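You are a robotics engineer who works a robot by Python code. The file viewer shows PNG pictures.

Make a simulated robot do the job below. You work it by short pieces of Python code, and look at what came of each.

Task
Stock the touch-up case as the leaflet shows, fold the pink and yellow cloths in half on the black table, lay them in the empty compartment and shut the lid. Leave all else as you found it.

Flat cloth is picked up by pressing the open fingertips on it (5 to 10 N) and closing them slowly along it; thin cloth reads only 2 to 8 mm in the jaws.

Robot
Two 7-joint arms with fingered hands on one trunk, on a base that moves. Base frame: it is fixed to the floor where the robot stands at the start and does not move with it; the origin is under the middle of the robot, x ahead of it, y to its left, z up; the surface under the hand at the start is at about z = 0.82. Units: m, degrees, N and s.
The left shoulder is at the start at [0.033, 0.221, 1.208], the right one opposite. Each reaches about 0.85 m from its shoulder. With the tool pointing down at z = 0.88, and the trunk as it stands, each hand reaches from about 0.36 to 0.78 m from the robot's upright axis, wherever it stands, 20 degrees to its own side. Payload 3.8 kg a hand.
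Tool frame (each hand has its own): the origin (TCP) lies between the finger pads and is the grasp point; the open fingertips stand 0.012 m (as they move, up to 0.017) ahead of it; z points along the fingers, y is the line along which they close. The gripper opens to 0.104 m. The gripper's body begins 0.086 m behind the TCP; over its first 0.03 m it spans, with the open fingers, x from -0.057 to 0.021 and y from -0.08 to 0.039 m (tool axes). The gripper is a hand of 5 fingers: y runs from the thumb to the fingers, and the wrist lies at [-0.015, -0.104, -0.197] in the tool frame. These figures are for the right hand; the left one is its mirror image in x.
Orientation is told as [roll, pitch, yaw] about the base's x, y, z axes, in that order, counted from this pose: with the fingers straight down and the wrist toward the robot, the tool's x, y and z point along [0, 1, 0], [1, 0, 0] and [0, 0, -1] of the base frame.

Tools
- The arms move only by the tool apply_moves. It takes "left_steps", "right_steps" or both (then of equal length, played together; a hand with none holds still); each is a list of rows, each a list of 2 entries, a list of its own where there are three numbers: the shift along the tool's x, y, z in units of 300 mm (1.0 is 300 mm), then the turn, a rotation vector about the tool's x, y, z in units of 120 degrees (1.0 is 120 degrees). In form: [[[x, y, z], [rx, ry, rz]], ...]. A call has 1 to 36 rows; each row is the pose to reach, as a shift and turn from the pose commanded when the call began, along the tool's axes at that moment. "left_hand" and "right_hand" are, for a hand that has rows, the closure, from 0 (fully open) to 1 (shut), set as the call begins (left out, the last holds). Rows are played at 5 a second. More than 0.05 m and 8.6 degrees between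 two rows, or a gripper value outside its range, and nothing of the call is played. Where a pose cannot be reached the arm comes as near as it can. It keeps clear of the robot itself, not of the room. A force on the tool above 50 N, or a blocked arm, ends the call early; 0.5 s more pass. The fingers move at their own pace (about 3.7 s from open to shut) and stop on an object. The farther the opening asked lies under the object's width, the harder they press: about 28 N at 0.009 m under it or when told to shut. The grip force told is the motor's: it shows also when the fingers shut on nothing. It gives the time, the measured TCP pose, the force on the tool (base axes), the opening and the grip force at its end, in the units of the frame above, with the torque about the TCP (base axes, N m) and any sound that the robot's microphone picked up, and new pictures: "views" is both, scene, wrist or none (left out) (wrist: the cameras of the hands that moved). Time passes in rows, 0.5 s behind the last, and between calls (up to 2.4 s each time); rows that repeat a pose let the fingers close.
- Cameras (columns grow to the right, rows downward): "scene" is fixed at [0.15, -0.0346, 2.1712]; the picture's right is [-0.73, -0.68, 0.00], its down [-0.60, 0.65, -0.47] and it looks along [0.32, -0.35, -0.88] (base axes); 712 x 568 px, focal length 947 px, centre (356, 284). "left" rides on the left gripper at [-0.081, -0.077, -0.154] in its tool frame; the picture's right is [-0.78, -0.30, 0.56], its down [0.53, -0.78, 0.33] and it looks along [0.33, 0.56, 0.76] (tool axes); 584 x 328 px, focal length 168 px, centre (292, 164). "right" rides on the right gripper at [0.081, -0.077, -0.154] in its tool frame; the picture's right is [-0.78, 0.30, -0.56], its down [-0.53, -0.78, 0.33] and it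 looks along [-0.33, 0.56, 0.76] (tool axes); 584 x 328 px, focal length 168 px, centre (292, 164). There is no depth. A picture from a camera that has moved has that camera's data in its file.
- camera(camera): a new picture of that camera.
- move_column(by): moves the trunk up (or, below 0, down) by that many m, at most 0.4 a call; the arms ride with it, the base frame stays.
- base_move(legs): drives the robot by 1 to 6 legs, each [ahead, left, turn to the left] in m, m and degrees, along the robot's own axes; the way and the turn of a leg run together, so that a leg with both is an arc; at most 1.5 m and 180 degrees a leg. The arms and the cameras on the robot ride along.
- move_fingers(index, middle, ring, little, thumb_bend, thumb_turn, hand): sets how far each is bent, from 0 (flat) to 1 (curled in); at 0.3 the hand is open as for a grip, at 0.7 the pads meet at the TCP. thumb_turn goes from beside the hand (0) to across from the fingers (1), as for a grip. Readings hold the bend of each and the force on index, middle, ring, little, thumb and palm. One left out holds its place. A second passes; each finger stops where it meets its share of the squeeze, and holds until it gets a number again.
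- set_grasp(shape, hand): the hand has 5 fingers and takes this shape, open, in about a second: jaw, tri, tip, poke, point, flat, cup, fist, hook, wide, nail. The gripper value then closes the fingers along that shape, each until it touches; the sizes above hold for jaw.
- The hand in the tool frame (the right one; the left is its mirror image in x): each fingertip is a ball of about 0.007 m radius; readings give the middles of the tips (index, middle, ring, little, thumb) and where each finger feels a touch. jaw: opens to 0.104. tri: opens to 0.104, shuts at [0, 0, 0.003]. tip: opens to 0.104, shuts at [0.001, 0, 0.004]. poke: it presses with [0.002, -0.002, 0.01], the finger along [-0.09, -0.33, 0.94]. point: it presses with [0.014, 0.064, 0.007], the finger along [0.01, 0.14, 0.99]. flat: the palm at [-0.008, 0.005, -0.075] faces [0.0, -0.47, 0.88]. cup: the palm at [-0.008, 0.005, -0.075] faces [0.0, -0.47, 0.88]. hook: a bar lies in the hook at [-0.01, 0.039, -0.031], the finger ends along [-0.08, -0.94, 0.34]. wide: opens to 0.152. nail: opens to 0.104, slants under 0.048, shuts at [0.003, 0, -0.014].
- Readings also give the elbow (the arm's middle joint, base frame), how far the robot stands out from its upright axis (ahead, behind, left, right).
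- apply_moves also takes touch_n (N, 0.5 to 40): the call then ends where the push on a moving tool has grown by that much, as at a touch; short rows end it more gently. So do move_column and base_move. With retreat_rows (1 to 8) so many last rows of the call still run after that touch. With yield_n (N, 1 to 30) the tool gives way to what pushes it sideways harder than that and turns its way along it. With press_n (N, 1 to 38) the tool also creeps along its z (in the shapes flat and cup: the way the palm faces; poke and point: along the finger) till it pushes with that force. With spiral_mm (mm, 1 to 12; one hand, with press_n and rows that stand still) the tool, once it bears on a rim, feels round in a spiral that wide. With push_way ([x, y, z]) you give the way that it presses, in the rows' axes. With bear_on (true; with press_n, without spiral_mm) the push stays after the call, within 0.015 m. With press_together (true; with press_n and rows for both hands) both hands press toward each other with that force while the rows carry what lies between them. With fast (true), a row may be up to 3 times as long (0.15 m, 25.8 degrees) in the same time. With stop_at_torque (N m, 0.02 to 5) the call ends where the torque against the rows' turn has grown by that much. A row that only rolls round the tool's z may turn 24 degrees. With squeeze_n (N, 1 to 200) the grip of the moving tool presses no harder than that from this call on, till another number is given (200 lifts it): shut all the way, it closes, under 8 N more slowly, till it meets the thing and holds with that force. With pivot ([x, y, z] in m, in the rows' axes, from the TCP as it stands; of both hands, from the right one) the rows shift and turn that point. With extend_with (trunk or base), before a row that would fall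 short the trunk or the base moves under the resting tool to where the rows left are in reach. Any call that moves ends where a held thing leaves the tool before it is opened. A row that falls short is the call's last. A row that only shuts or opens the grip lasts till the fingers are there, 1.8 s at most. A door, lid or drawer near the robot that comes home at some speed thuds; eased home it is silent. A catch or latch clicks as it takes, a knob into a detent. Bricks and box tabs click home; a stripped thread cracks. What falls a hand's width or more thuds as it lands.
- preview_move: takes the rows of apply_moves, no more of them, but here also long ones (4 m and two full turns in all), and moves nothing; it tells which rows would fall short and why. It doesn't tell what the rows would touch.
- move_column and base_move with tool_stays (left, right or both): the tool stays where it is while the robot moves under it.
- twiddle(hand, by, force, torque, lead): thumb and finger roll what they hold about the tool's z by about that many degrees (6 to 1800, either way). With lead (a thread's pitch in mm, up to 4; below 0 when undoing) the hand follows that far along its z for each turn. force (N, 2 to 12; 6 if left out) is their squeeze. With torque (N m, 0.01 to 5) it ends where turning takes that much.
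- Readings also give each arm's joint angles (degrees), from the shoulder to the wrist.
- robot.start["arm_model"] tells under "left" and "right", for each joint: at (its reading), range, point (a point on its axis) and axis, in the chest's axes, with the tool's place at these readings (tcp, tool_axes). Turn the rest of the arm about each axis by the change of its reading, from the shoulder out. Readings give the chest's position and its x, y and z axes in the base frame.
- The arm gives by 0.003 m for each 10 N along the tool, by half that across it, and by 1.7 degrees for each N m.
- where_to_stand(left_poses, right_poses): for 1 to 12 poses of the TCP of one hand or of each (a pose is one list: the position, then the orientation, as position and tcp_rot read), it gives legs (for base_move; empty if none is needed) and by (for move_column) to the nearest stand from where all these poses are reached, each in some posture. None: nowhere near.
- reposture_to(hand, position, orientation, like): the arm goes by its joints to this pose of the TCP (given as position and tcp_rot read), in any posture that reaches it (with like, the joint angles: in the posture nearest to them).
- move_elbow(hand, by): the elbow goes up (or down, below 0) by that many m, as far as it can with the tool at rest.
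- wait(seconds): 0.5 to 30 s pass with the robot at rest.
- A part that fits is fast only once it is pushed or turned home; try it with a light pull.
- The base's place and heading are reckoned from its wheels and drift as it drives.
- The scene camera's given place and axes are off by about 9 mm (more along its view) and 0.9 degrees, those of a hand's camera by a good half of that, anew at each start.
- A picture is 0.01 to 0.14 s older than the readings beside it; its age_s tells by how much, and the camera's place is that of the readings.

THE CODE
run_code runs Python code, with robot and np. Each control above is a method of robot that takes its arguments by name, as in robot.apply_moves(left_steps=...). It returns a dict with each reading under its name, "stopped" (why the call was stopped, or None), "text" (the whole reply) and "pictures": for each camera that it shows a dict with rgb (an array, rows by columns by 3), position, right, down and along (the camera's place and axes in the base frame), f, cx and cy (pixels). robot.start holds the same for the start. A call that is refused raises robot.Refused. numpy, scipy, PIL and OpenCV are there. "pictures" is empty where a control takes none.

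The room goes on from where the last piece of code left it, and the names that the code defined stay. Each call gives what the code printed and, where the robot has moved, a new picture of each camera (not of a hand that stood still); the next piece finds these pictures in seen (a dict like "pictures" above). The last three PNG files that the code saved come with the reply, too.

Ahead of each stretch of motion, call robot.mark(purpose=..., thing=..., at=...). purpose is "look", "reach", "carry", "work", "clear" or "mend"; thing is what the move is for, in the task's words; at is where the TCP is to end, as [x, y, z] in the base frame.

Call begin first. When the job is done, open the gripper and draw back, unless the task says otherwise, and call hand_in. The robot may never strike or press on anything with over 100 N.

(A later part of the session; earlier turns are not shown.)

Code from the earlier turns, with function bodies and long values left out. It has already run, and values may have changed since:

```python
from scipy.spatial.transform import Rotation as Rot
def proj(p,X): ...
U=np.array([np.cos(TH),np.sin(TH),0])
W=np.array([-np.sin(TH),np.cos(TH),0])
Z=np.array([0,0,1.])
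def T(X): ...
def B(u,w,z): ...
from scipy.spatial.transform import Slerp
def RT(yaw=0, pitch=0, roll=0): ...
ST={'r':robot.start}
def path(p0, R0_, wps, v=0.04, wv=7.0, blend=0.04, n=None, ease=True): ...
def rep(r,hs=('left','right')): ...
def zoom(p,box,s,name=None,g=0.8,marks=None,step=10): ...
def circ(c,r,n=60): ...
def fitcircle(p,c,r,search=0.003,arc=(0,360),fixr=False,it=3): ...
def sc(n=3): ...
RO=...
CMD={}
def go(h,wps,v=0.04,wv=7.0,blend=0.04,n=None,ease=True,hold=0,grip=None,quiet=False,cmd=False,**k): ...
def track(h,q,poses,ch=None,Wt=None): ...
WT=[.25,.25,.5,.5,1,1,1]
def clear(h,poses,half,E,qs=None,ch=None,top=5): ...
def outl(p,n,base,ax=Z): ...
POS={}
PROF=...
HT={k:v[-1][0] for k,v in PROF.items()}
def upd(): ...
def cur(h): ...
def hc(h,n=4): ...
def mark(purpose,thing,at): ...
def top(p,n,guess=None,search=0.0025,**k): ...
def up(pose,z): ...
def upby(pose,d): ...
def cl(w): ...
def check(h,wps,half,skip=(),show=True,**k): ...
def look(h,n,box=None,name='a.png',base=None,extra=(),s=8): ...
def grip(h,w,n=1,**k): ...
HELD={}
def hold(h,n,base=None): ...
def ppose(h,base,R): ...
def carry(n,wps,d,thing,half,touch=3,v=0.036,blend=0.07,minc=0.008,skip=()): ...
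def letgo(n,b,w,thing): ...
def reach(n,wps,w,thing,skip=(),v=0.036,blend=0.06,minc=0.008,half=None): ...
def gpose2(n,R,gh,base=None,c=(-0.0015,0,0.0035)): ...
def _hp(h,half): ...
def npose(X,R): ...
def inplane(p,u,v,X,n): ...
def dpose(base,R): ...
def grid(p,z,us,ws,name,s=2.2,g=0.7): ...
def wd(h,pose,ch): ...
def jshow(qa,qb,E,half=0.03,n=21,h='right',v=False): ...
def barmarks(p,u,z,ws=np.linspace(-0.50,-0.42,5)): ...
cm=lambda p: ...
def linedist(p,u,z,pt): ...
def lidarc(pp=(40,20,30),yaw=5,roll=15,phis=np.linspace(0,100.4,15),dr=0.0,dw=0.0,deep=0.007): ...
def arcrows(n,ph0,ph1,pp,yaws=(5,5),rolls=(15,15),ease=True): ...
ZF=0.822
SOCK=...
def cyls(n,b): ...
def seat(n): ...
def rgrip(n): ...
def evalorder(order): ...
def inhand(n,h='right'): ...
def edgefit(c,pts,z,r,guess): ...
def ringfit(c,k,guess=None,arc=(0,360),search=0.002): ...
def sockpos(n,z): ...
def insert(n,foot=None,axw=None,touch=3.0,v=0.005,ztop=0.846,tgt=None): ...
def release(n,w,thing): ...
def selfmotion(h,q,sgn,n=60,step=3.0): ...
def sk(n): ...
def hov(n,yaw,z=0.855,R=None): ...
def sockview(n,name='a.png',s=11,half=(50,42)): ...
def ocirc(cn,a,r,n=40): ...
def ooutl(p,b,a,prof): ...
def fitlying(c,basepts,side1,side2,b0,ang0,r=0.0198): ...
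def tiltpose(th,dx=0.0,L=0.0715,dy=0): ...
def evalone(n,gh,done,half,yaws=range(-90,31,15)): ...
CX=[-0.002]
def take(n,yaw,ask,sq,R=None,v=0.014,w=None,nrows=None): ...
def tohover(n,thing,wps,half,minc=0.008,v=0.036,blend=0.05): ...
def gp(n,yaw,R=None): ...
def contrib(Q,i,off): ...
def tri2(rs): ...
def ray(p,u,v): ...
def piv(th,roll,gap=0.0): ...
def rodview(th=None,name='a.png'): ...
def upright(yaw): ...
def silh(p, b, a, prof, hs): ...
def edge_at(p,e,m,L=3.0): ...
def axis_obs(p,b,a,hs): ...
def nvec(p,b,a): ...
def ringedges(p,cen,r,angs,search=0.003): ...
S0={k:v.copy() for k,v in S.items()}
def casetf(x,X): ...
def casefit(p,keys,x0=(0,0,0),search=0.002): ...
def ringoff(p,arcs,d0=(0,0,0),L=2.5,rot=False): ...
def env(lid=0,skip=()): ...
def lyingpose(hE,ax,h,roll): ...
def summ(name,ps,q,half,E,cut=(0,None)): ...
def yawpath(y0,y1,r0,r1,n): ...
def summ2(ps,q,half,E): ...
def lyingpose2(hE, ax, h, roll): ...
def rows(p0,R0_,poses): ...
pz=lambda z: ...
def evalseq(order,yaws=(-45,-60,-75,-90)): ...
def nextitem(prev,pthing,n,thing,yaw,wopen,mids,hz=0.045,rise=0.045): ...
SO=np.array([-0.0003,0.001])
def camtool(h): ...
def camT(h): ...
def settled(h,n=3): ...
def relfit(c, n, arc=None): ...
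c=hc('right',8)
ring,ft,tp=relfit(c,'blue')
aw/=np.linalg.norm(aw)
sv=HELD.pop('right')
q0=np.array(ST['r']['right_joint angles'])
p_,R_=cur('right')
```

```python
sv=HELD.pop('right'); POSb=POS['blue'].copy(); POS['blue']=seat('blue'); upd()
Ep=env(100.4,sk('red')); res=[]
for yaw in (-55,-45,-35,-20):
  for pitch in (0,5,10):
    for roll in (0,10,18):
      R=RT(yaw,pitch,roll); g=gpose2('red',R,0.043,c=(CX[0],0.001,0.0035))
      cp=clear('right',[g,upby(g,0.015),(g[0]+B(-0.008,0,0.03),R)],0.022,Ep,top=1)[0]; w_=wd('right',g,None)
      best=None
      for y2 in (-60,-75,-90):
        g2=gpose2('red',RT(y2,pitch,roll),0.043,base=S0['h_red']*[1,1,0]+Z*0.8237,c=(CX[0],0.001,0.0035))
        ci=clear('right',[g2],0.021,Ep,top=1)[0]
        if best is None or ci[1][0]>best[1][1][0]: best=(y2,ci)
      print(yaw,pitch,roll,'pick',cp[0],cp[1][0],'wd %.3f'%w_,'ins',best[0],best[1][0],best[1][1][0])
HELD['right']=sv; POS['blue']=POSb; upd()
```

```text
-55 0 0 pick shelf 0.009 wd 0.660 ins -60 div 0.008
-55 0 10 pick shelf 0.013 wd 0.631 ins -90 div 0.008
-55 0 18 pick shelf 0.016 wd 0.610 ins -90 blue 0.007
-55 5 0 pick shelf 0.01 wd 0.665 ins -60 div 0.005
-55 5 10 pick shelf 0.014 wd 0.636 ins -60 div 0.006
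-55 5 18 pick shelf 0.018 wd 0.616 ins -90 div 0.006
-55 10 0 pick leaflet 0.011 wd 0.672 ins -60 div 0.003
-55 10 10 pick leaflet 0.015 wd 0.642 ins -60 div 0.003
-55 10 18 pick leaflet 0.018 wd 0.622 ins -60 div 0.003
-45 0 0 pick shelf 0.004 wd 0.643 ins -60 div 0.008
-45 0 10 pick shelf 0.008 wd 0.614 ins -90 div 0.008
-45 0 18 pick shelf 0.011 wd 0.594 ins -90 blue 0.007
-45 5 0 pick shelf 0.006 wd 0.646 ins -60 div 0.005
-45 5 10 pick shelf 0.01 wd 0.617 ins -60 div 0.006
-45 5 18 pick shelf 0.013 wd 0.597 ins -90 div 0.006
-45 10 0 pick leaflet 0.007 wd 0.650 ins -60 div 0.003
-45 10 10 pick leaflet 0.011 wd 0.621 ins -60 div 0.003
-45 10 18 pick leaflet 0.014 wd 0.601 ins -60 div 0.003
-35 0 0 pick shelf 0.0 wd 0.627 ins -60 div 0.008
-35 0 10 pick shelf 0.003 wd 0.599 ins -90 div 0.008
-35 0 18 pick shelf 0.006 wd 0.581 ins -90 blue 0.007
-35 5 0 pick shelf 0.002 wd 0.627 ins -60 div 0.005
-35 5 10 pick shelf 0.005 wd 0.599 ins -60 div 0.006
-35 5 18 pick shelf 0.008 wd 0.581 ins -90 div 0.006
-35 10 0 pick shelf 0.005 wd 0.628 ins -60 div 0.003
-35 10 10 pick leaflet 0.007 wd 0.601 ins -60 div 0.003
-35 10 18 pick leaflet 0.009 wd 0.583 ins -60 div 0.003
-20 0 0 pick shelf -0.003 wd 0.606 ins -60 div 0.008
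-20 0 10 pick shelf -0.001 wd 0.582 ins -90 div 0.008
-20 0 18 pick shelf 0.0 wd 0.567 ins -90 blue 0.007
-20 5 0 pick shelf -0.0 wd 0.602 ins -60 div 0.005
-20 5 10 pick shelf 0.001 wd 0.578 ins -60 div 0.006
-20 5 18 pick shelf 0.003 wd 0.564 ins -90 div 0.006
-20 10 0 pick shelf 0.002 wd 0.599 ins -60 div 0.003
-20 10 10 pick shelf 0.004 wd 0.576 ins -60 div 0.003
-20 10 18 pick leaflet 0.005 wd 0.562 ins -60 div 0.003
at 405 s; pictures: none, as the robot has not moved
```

```python
release('blue',0.045,'blue pot')
Rr=RT(-47,0,15); POS['red']=POS['red']+B(-0.003,-0.001,0); upd()
g=gp('red',None,Rr); p_,R_=cur('right'); sl=Slerp([0,1],Rot.from_matrix([R_,Rr]))
hv=(g[0]+B(-0.009,-0.006,0.034),Rr)
wps=[(p_+Z*0.045,R_),(B(0.42,-0.33,0.935),sl(0.4).as_matrix()),(B(0.59,0.07,0.925),sl(0.95).as_matrix()),hv]
ok,cc=check('right',wps,0.0225,skip=('blue',),v=0.038,blend=0.035)
ok2,_=check('right',wps+[g],0.0225,skip=('blue','red'),v=0.038,blend=0.035)
if ok and ok2:
    mark('reach','red pot',g[0]); r=go('right',wps,v=0.038,blend=0.035)
    c=look('right','red',s=7); bb,rr,e=top(c,'red',search=0.004); print(T(bb-POS['red']),round(rr,4),round(e,5))
    s=sc(); zoom(s,(530,295,712,520),5,'b.png',step=10,marks=outl(s,'blue',seat('blue')))
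```

```text
t 405.9 None w 0.0425 g 0.1 ff [0.0, 0.1, 0.0, 0.0, 0.1, 0.1] F [0.2, -0.9, 0.1] [[0.0063, 0.0293, 0.0046], [-0.0105, 0.0283, 0.004], [-0.027, 0.0305, 0.0005], [-0.0427, 0.0318, -0.0117], [0.0, -0.0299, 0.0026]]
22 rows ['every row is in reach'] [('yellow', (0.016, 0, 6)), ('div', (0.019, 0, 24)), ('leaflet', (0.021, 21, 3)), ('red', (0.022, 21, 6))] q [ 50.   9. -54.  55.   3. -83. 114.] minmarg 13.0 q6 102.0
22 rows ['every row is in reach'] [('shelf', (0.016, 20, 3)), ('yellow', (0.016, 0, 6)), ('div', (0.019, 0, 24)), ('leaflet', (0.02, 20, 3))] q [ 52.   4. -56.  41.   2. -75. 115.] minmarg 13.0 q6 102.0
t 410.8 stopped: None
right T [0.6216 0.1126 0.8926] rpy [14.7, -0.4, -69.8] F [0.0, -0.2, 0.5] w 0.0428 g 0.1 elbow [ 0.3174 -0.1205  1.1361] q [51.4, 10.1, -58.4, 54.8, 5.9, -83.4, 115.4] ff [0.1, 0.0, 0.1, 0.1, 0.0, 0.0]
    right joints allow a turn about the tool's z of: [30.0, -100.0]
    robot x, y, heading: [0.0002, 0.0111, -0.2]
    chest position: [-0.0301, 0.0126, 1.31]
[0.0001 0.0004 0.    ] 0.0187 0.0006
at 411 s; pictures: scene, right, a.png, b.png
```

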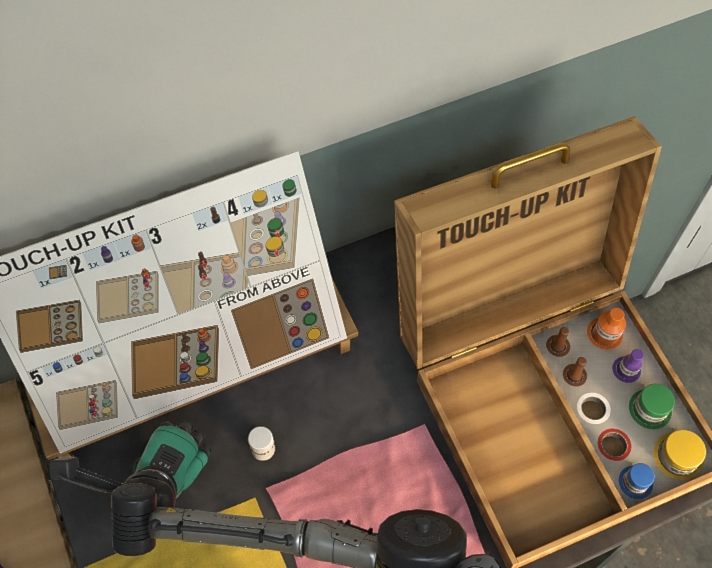

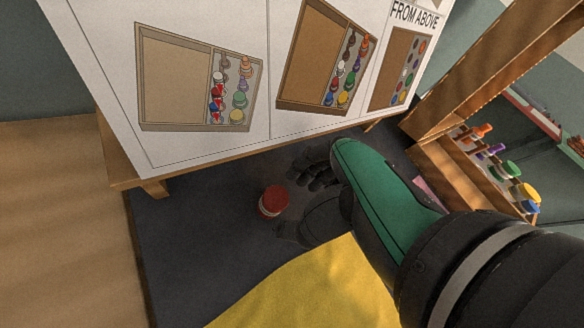

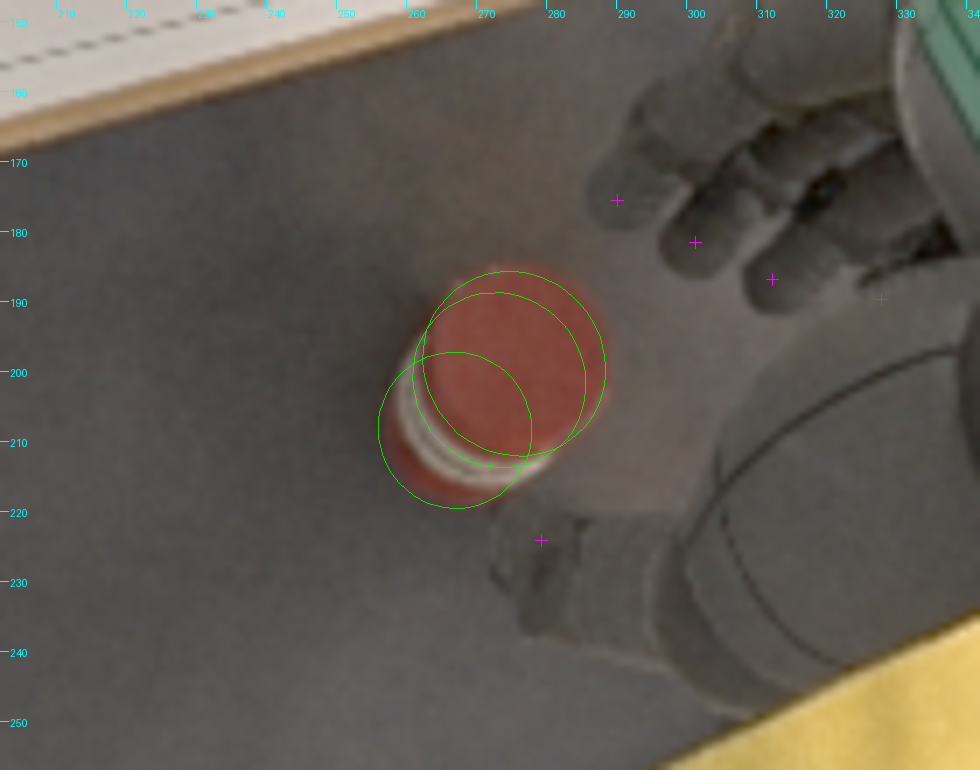

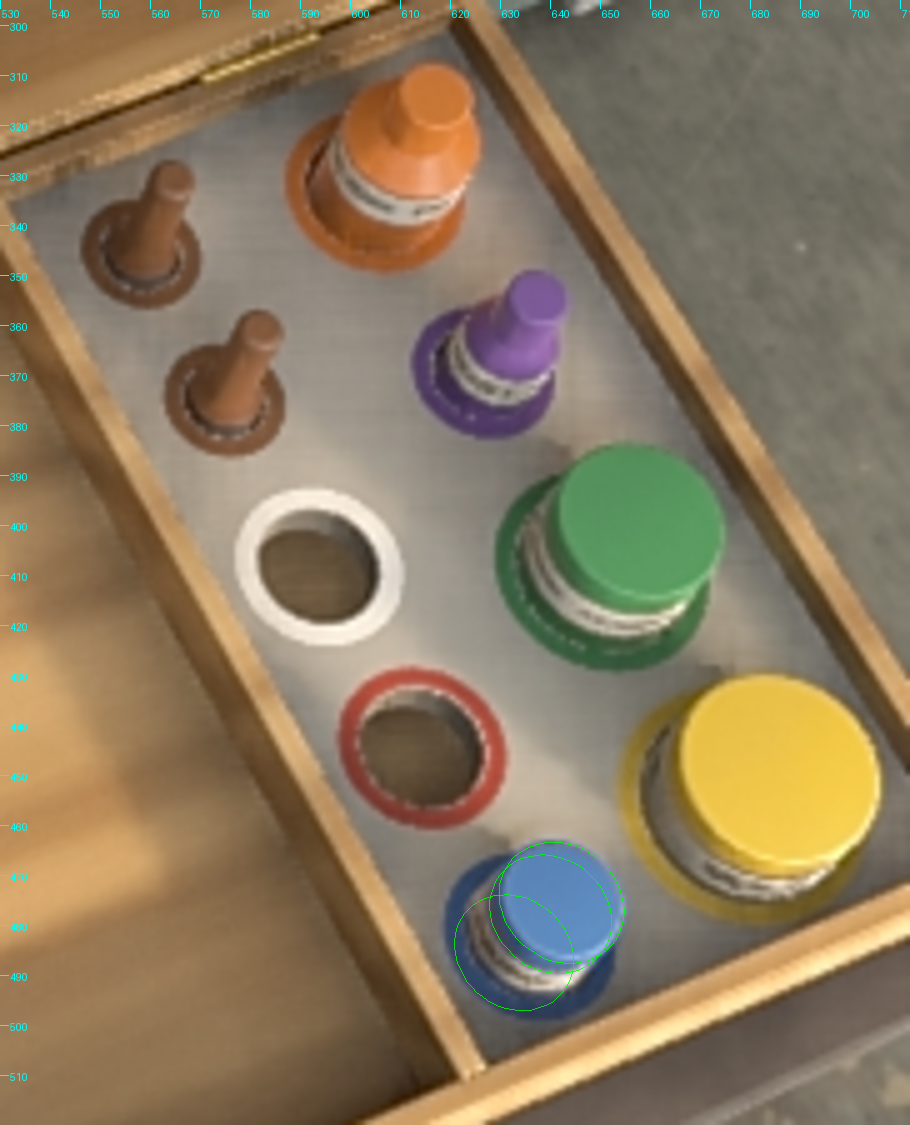

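```python
POS['red']=POS['red']+B(0.0004,-0.0002,0.001); upd()
g=gp('red',None,Rr)
r=go('right',[(g[0]+Z*0.018+B(-0.001,-0.0005,0),Rr),g],v=0.011,blend=0.008,grip=cl(0.048),squeeze_n=12)
if not r['stopped']:
    r=grip('right',0.0225,n=2,squeeze_n=12); print(r.get('right_touch')); hold('right','red'); print(HELD['right'])
    c=look('right','red')
```

```text
t 412.4 stopped: None
right T [0.6336 0.1183 0.8618] rpy [15.0, 0.3, -69.9] F [-0.1, 0.0, 0.6] w 0.0474 g 0.1 elbow [ 0.3111 -0.0929  1.1411] q [52.9, 4.6, -58.4, 41.2, 5.1, -74.9, 115.7] ff [0.0, 0.0, 0.0, 0.0, 0.1, 0.0]
    right joints allow a turn about the tool's z of: [10.0, -100.0]
    robot x, y, heading: [0.0002, 0.0111, -0.2]
    chest position: [-0.03, 0.0129, 1.31]
t 413.6 None w 0.0288 g 11.7 ff [4.7, 3.9, 0.0, 0.0, 9.1, 0.0] F [0.3, -0.3, 0.5] [[0.0064, 0.0219, 0.004], [-0.0107, 0.0227, 0.0031], [-0.0273, 0.0164, 0.0], [-0.0413, 0.019, -0.012], [-0.0001, -0.0186, 0.0034]]
[[0.0041, 0.0176, 0.003], [-0.0089, 0.0176, 0.0036], None, None, [-0.0003, -0.0139, 0.0026]]
('red', array([-0.01331888,  0.00076634,  0.04436101]), array([ 0.2588155 , -0.00523596, -0.96591259]))
at 414 s; pictures: scene, right, a.png
```

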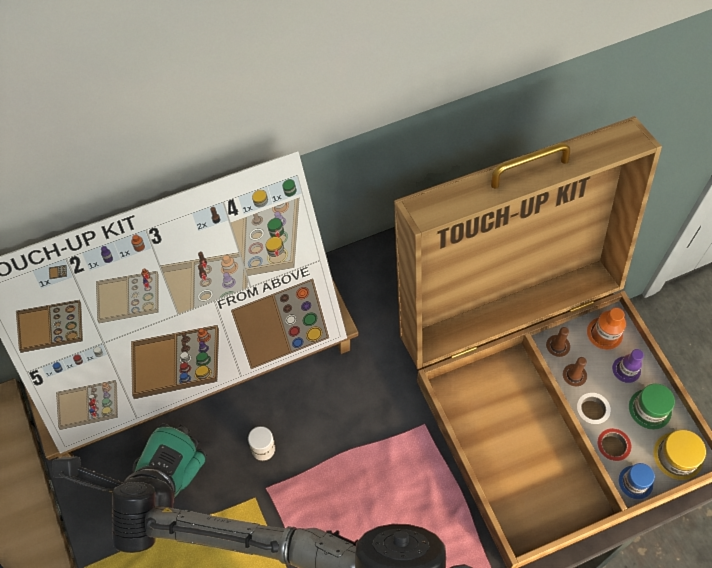

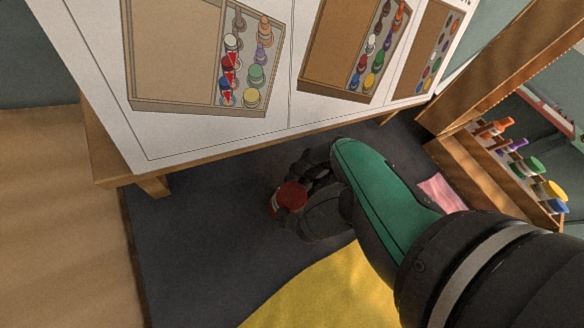

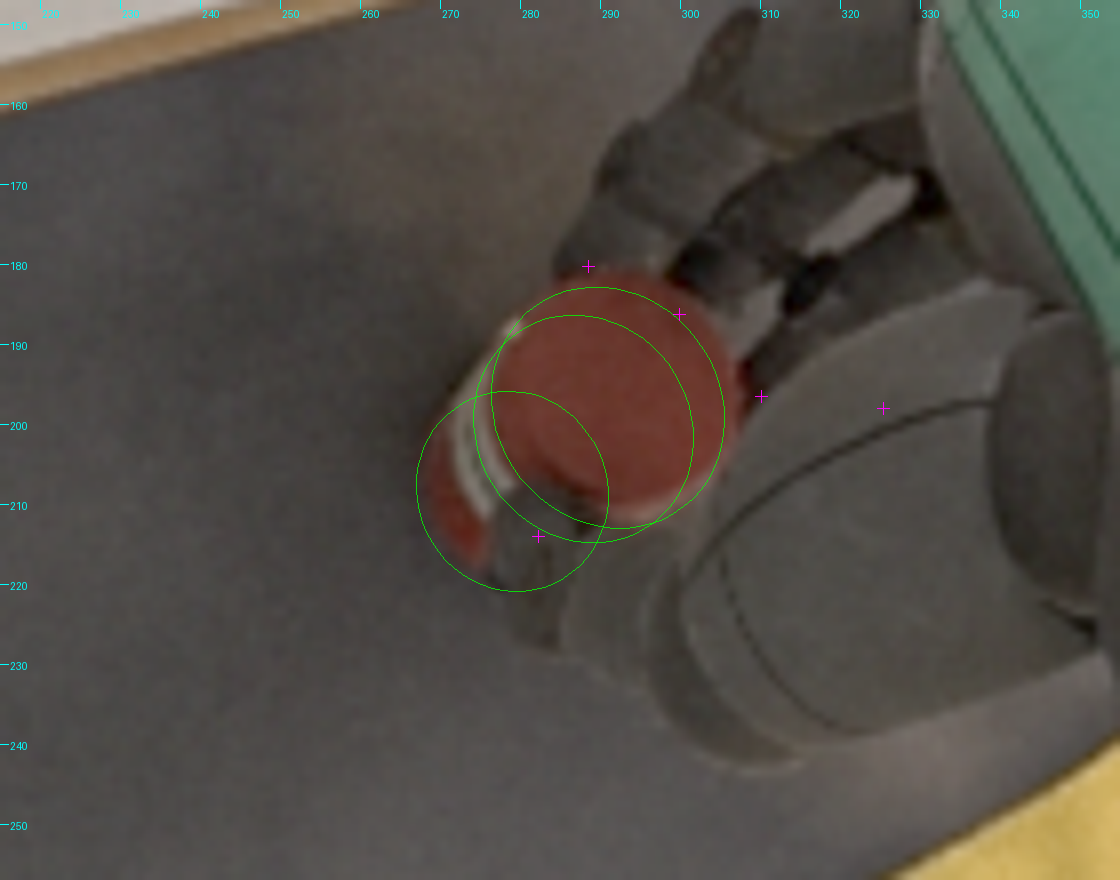

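```python
HELD['right']=('red',np.array([-0.0142,0.0023,0.0443]),HELD['right'][2]); SO=np.array([0.0005,0.0005])
p_,R_=cur('right'); h2=hov('red',None,0.850,R=RT(-88,0,15)); sl=Slerp([0,1],Rot.from_matrix([R_,h2[1]]))
wps=[(p_+B(-0.022,-0.008,0.04),R_),(B(0.53,-0.02,0.915),R_),(B(0.44,-0.26,0.922),sl(0.3).as_matrix()),(B(0.41,-0.42,0.922),sl(0.85).as_matrix()),up(h2,0.918),h2]
c=tohover('red','red pot',wps,0.014,minc=0.006,v=0.032,blend=0.035)
if c is not None: ring,ft,tp=relfit(hc('right',8),'red')
```

```text
25 rows ['every row is in reach'] [('div', (0.01, 24, 51)), ('shelf', (0.02, 0, 3)), ('blue', (0.02, 24, 18)), ('leaflet', (0.023, 0, 3))] q [  7. 109. -69. 113.  33. -51. 171.] minmarg 1.0 q6 97.0
seated [('div', (0.006, 0, 24)), ('blue', (0.007, 0, 18)), ('yellow', (0.014, 0, 19))]
t 419.1 stopped: None
right T [ 0.4033 -0.4942  0.8958] rpy [15.2, -0.1, -111.3] F [-0.1, -0.3, -0.1] w 0.0285 g 11.7 elbow [ 0.2083 -0.4475  1.3809] q [4.3, 109.5, -67.3, 113.7, 32.9, -51.0, 173.1] ff [5.0, 5.4, 0.1, 0.1, 9.2, 0.1]
    right joints allow a turn about the tool's z of: [50.0, -80.0]
    robot x, y, heading: [0.0002, 0.0111, -0.2]
    chest position: [-0.03, 0.0125, 1.3092]
[[0.0035, 0.0178, 0.0025], [-0.0091, 0.0191, 0.0039], None, None, [-0.0013, -0.0136, 0.0035]] circle [-0.005   0.0028  0.022 ]
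h_b1 [163. 154.] [0.0003 0.0011] 0.00015
h_b2 [200. 172.] [0.0007 0.0006] 0.00015
h_blue [315. 227.] [-0.0003 -0.0005] 0.00104
h_green [281. 160.] [ 0.0006 -0.0006] 0.0007
h_orange [206. 121.] [0.0013 0.0009] 0.00051
h_purple [243. 141.] [0.001  0.0007] 0.00037
h_red [278. 209.] [ 0.0002 -0.0002] 0.00037
h_white [239. 190.] [0.0006 0.0002] 0.00013
h_yellow [321. 181.] [-0.0008  0.0018] 0.00165
base [ 0.4016 -0.5002  0.8493] socket [ 0.4036 -0.5     0.839 ]
ring [ 0.4033 -0.5008  0.8389] 0.00042 foot [ 0.4032 -0.5013  0.8493] 0.00031 top [ 0.4002 -0.503   0.8993] 0.00075 model [ 0.4016 -0.5002  0.8493]
at 419 s; pictures: scene, right, a.png
```

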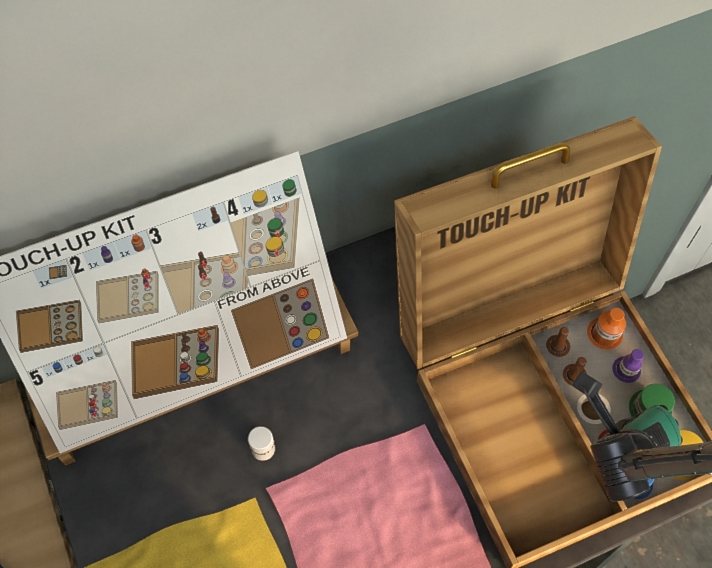

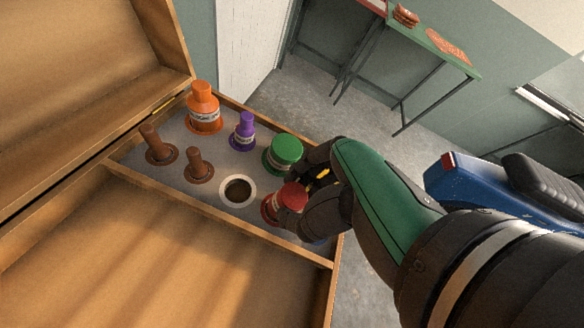

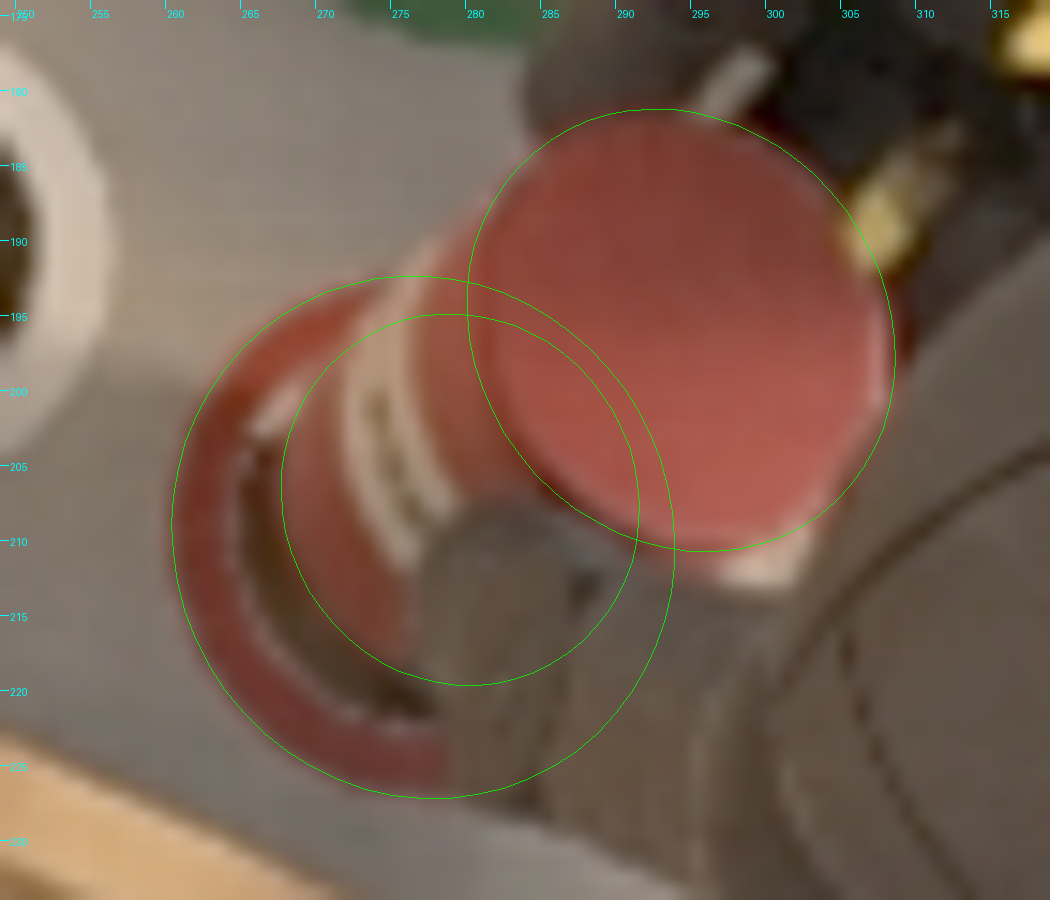

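```python
def insert2(n,foot,axw,tgt,dyaw=0,touch=3.5,v=0.004,ztop=0.845):
    p_,R_=cur('right'); HELD['right']=(n,R_.T@(foot-p_),R_.T@axw)
    Rn=Rot.from_euler('z',dyaw,degrees=True).as_matrix()@Rot.from_rotvec(np.cross(axw,Z)).as_matrix()@R_
    X=np.array([*tgt[:2],ztop]); d1_=ppose('right',X,Rn); d2_=upby(d1_,ZF-0.003-ztop)
    ps=path(p_,R_,[d1_],v=0.005,wv=2,ease=False)+path(*d1_,[d2_],v=v,ease=False)
    pv=robot.preview_move(right_steps=rows(p_,R_,ps))['text'].split('\n')[0]
    print(pv,clear('right',[upby(d2_,0.004)],0.021,env(100.4,sk(n)),top=3))
    if 'every row' not in pv: return None
    r=robot.apply_moves(right_steps=rows(p_,R_,ps),touch_n=touch); ST['r']=r; CMD['right']=cur('right'); rep(r,('right',))
    p_,R_=cur('right'); b=p_+R_@HELD['right'][1]; print('foot at',T(b),'socket',T(X)[:2],r.get('right_touch')); look('right',n,base=b); return b
aw=B(-0.03,-0.008,1); aw/=np.linalg.norm(aw)
b=insert2('red',ft,aw,ring,dyaw=3)
```

```text
every row is in reach [('div', (0.007, 0, 24)), ('blue', (0.01, 0, 18)), ('yellow', (0.014, 0, 18))]
t 421.5 stopped: stopped in row 9 (right hand): the force on the tool changed by as much as was asked; the commanded pose now lies on the row's line, as far along as the tool got
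right T [ 0.4059 -0.4921  0.8702] rpy [13.6, -0.3, -108.3] F [0.1, -0.1, 0.7] w 0.0285 g 11.4 elbow [ 0.2121 -0.451   1.3582] q [3.4, 104.8, -67.0, 109.8, 30.6, -50.9, 170.4] ff [6.6, 6.6, 0.0, 0.0, 10.0, 0.0]
    right joints allow a turn about the tool's z of: [60.0, -70.0]
    robot x, y, heading: [0.0002, 0.0111, -0.2]
    chest position: [-0.0301, 0.0123, 1.3092]
    stopped in row 9 (right hand): the force on the tool changed by as much as was asked; the commanded pose now lies on the row's line, as far along as the tool got
foot at [ 0.4047 -0.4995  0.8238] socket [ 0.4033 -0.5008] [[0.0031, 0.0172, 0.0026], [-0.0092, 0.0186, 0.004], None, None, [-0.0019, -0.0138, 0.0029]]
at 422 s; pictures: scene, right, a.png
```

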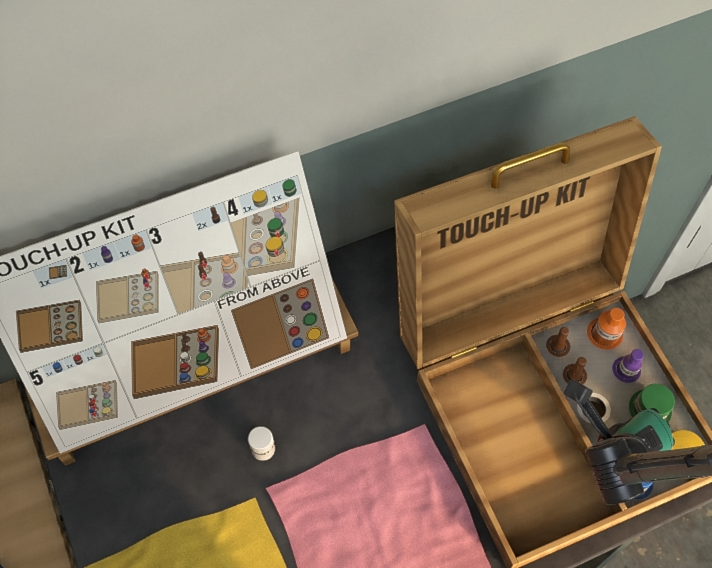

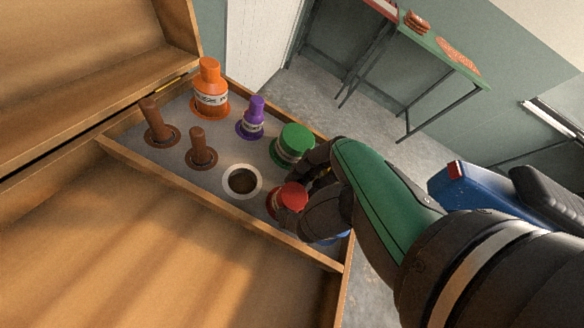

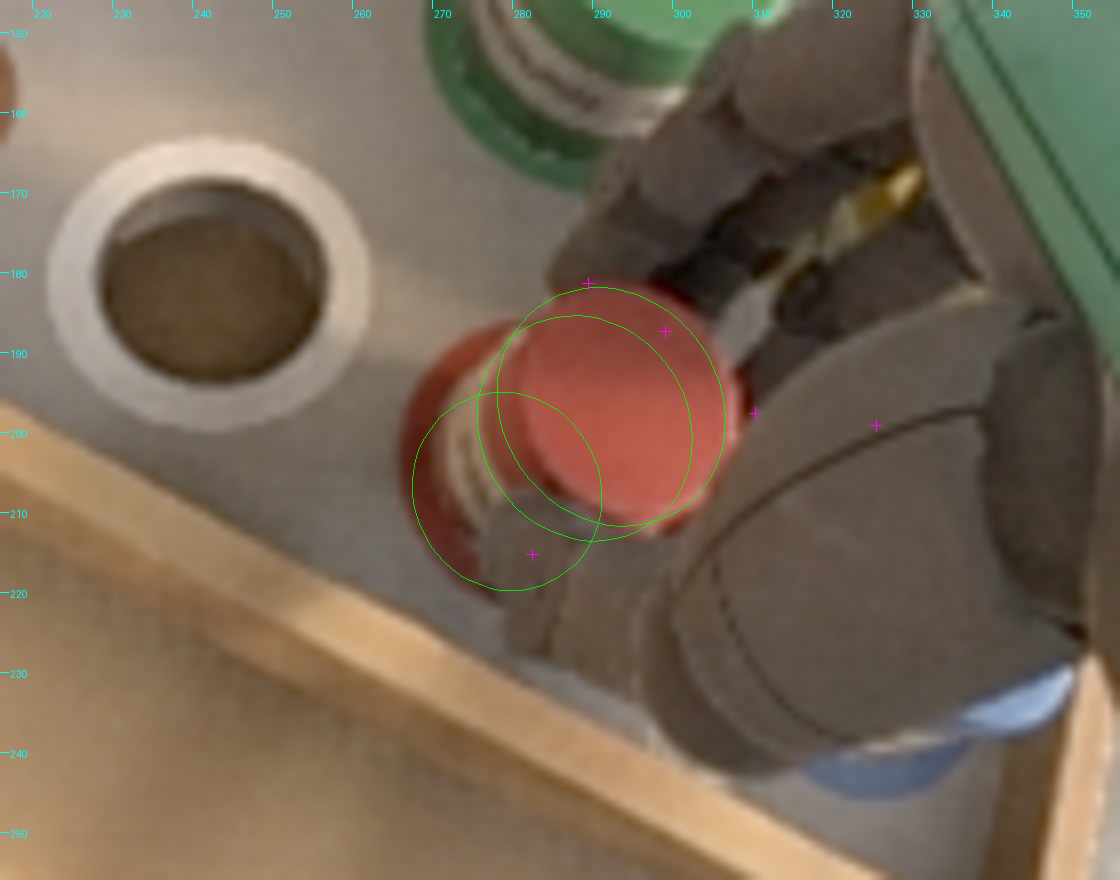

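```python
POS['white']=POS['white']+B(-0.0025,-0.001,0.001); upd()
bb=nextitem('red','red pot','white','white pot',-40,0.045,[(0.45,-0.33,0.935,0.4),(0.585,-0.07,0.925,0.95)],hz=0.038,rise=0.045)
```

```text
t 422.8 None w 0.0443 g 0.0 ff [0.0, 0.0, 0.1, 0.0, 0.1, 0.1] F [-0.1, 0.0, 0.0] [[0.0063, 0.0292, 0.0041], [-0.0115, 0.0308, 0.0038], [-0.027, 0.0297, -0.0002], [-0.0427, 0.0316, -0.0124], [0.0004, -0.0303, 0.0027]]
18 rows ['every row is in reach'] [('blue', (0.015, 0, 18)), ('yellow', (0.019, 0, 18)), ('div', (0.02, 0, 24)), ('green', (0.022, 0, 1))] q [ 42.  29. -49.  76.  10. -92.  94.] minmarg 2.0 q6 100.0
at grip [('shelf', (0.027, 0, 3)), ('leaflet', (0.031, 0, 4)), ('leg', (0.103, 0, 21))]
t 427.0 stopped: None
right T [ 0.6076 -0.0271  0.8984] rpy [-0.4, 0.1, -62.7] F [0.3, -0.9, 0.1] w 0.0446 g 0.0 elbow [ 0.3199 -0.2314  1.1308] q [44.7, 30.8, -54.3, 76.1, 14.4, -91.8, 96.5] ff [0.0, 0.0, 0.0, 0.0, 0.0, 0.0]
    right joints allow a turn about the tool's z of: [60.0, -150.0]
    robot x, y, heading: [0.0002, 0.0111, -0.2]
    chest position: [-0.03, 0.0126, 1.3094]
[-0.0004 -0.001   0.    ] 0.017 0.00017
at 427 s; pictures: scene, right, a.png, b.png
```

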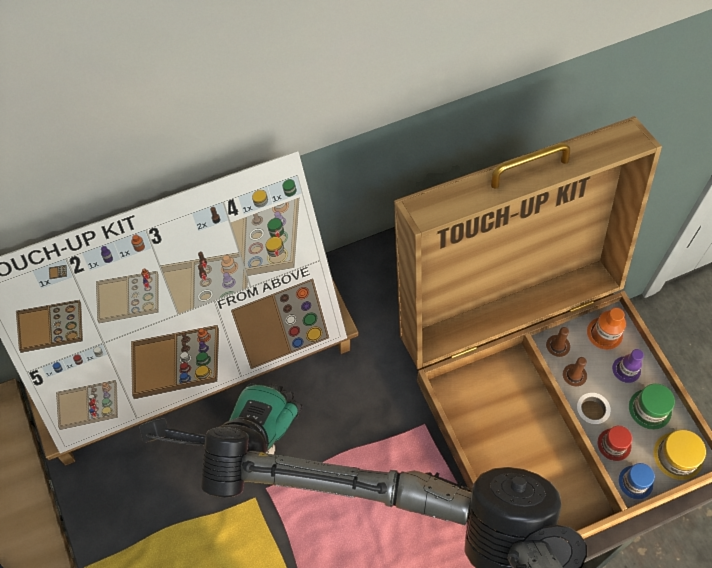

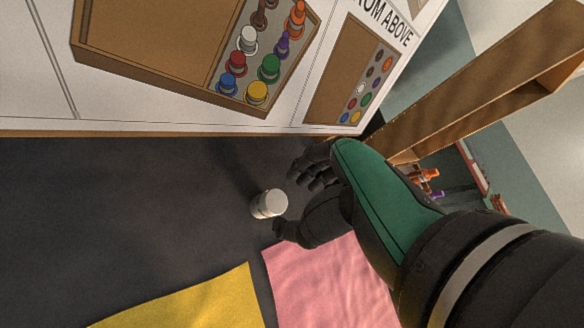

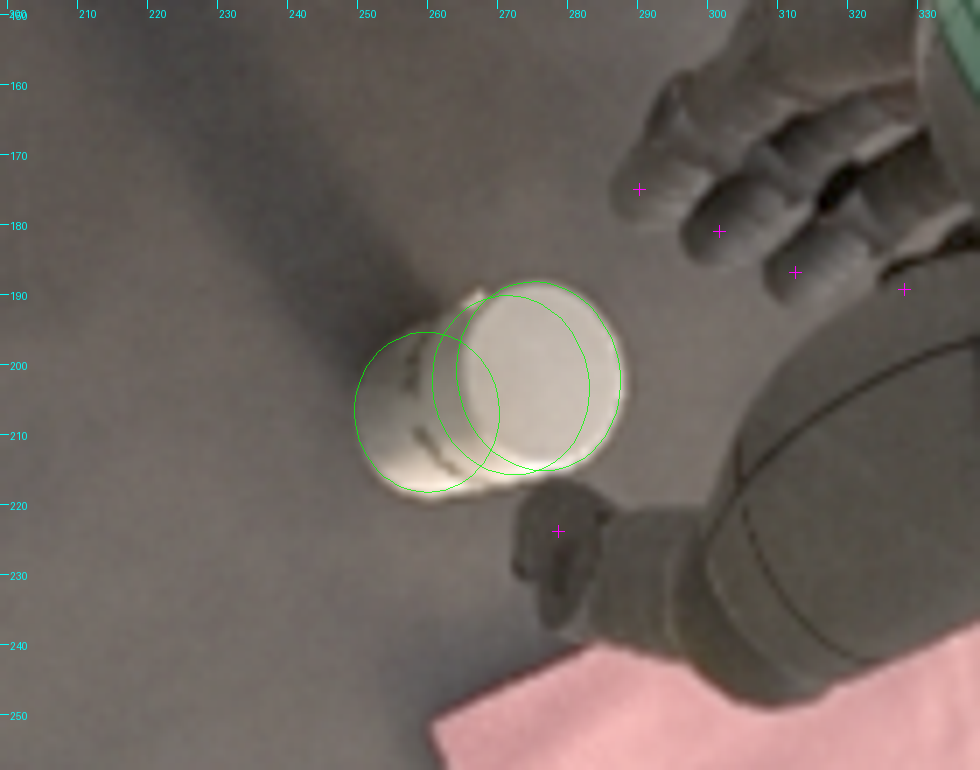

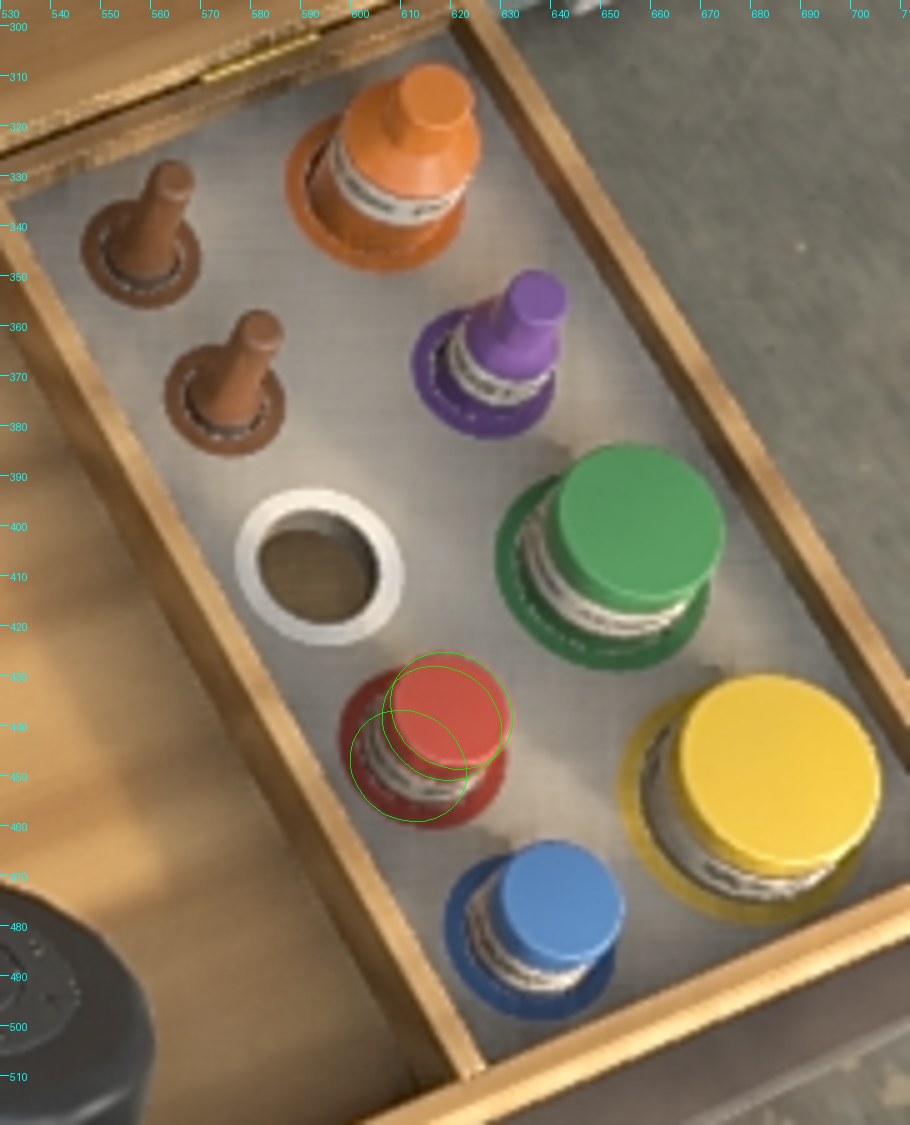

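```python
POS['white']=bb.copy(); upd()
c=take('white',-40,0.0225,12,w=0.049,v=0.012)
```

```text
t 429.3 stopped: None
right T [ 0.6089 -0.029   0.862 ] rpy [0.1, 0.3, -63.2] F [0.1, -0.6, 0.3] w 0.0484 g 0.0 elbow [ 0.3133 -0.2232  1.121 ] q [42.8, 28.8, -54.7, 70.7, 12.6, -86.7, 98.2] ff [0.0, 0.1, 0.0, 0.0, 0.1, 0.0]
    right joints allow a turn about the tool's z of: [50.0, -140.0]
    robot x, y, heading: [0.0002, 0.0111, -0.2]
    chest position: [-0.0299, 0.0127, 1.3094]
t 430.6 None w 0.0301 g 12.0 ff [6.4, 2.1, 0.0, 0.0, 8.6, 0.0] F [0.2, -0.3, 0.4] [[0.0067, 0.0225, 0.0043], [-0.0107, 0.0211, 0.0029], [-0.0268, 0.0182, 0.0], [-0.0436, 0.0204, -0.0119], [-0.0002, -0.0194, 0.0025]]
touch [[0.0052, 0.0176, 0.0038], [-0.009, 0.0154, 0.0039], None, None, [-0.0002, -0.0146, 0.0038]] circle [-0.0004  0.0022  0.0216]
[-0.0018  0.0006  0.0468]
top in hand [-0.0023  0.0038 -0.0032] 0.0171 0.00033
at 431 s; pictures: scene, right, a.png
```

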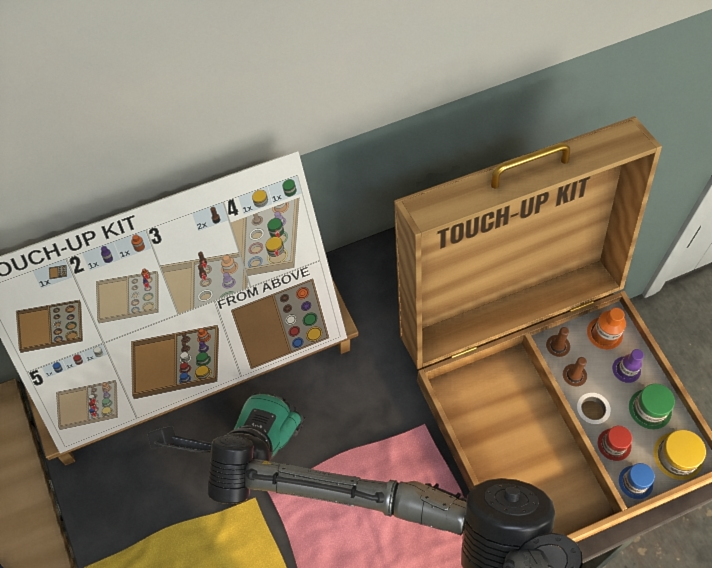

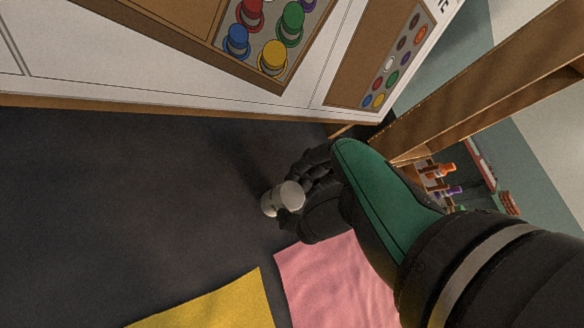

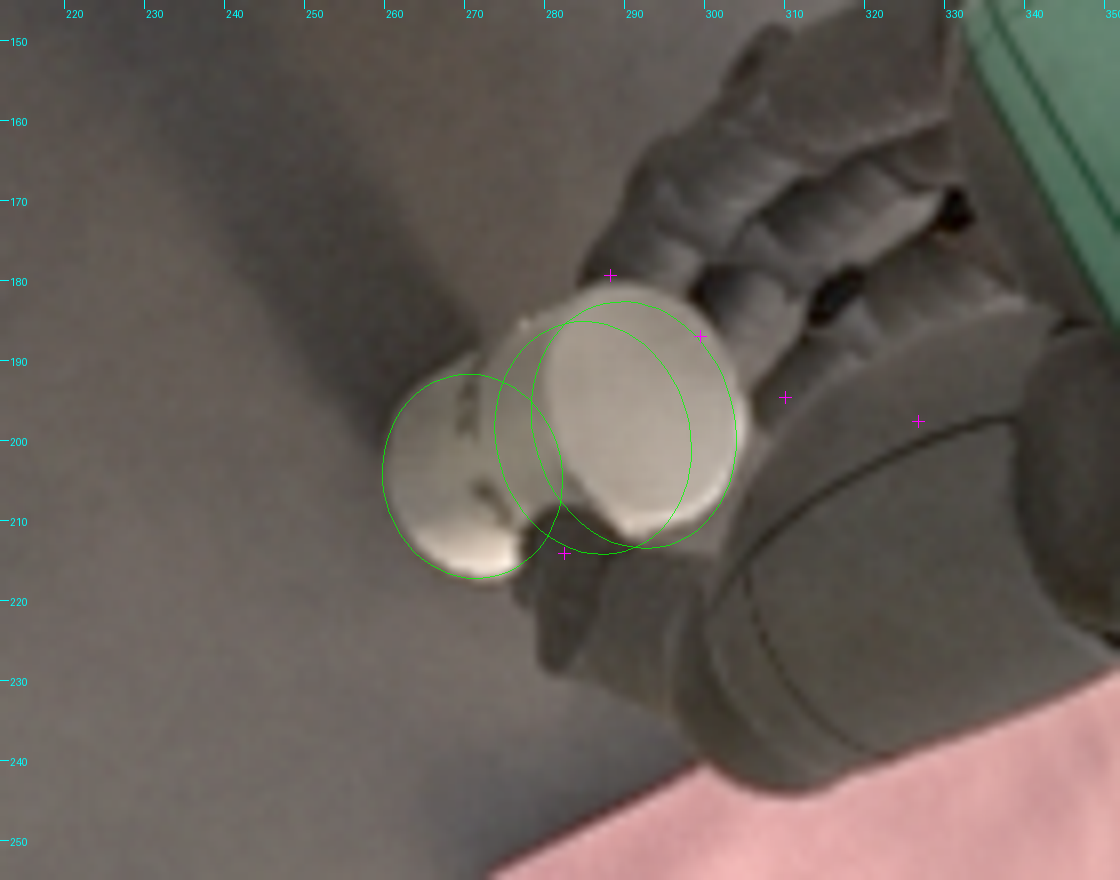

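```python
HELD['right']=('white',np.array([-0.002,0.0010,0.0468]),HELD['right'][2]); SO=np.array([0.0005,0.0003])
p_,R_=cur('right'); h2=hov('white',-82,0.850); sl=Slerp([0,1],Rot.from_matrix([R_,h2[1]]))
wps=[(p_+B(-0.015,-0.008,0.045),R_),(B(0.49,-0.24,0.924),sl(0.3).as_matrix()),(B(0.463,-0.42,0.924),sl(0.9).as_matrix()),up(h2,0.921),h2]
c=tohover('white','white pot',wps,0.014,minc=0.006,v=0.03,blend=0.035)
if c is not None: ring,ft,tp=relfit(hc('right',8),'white')
```

```text
21 rows ['every row is in reach'] [('div', (0.012, 20, 51)), ('cL', (0.027, 11, 49)), ('green', (0.027, 20, 12)), ('red', (0.027, 18, 53))] q [ 10.  99. -56.  97.  54. -61. 131.] minmarg 17.0 q6 98.0
seated [('div', (0.006, 0, 24)), ('green', (0.011, 0, 13)), ('red', (0.017, 0, 18))]
t 435.2 stopped: None
right T [ 0.4666 -0.497   0.897 ] rpy [0.3, 0.1, -104.9] F [0.2, -0.3, -0.2] w 0.0291 g 12.6 elbow [ 0.2204 -0.4497  1.337 ] q [3.9, 99.9, -51.0, 96.8, 54.5, -59.5, 131.8] ff [6.5, 2.0, 0.0, 0.1, 8.6, 0.0]
    right joints allow a turn about the tool's z of: [110.0, -70.0]
    robot x, y, heading: [0.0002, 0.0111, -0.2]
    chest position: [-0.0299, 0.0125, 1.3091]
[[0.0061, 0.0179, 0.0039], [-0.0087, 0.0165, 0.0043], None, None, [0.0004, -0.0146, 0.0032]] circle [-0.0012  0.0019  0.0214]
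h_b1 [203. 156.] [0.0005 0.001 ] 0.00014
h_b2 [236. 182.] [0.0006 0.0006] 0.00018
h_blue [327. 252.] [-0.0011 -0.0005] 0.00096
h_green [306. 181.] [ 0.0056 -0.001 ] 0.00144
h_orange [244. 127.] [0.0013 0.0006] 0.00048
h_purple [276. 155.] [0.0012 0.0005] 0.00032
h_red [300. 231.] [-1.e-04 -2.e-04] 0.00042
h_white [269. 207.] [0.0003 0.0002] 0.00023
h_yellow [336. 207.] [ 0.0014 -0.0012] 0.00137
base [ 0.4654 -0.5017  0.8502] socket [ 0.4642 -0.5013  0.839 ]
ring [ 0.464  -0.5014  0.8388] 0.00024 foot [ 0.4668 -0.503   0.8502] 0.00027 top [ 0.467  -0.505   0.9002] 0.00034 model [ 0.4654 -0.5017  0.8502]
at 435 s; pictures: scene, right, a.png
```

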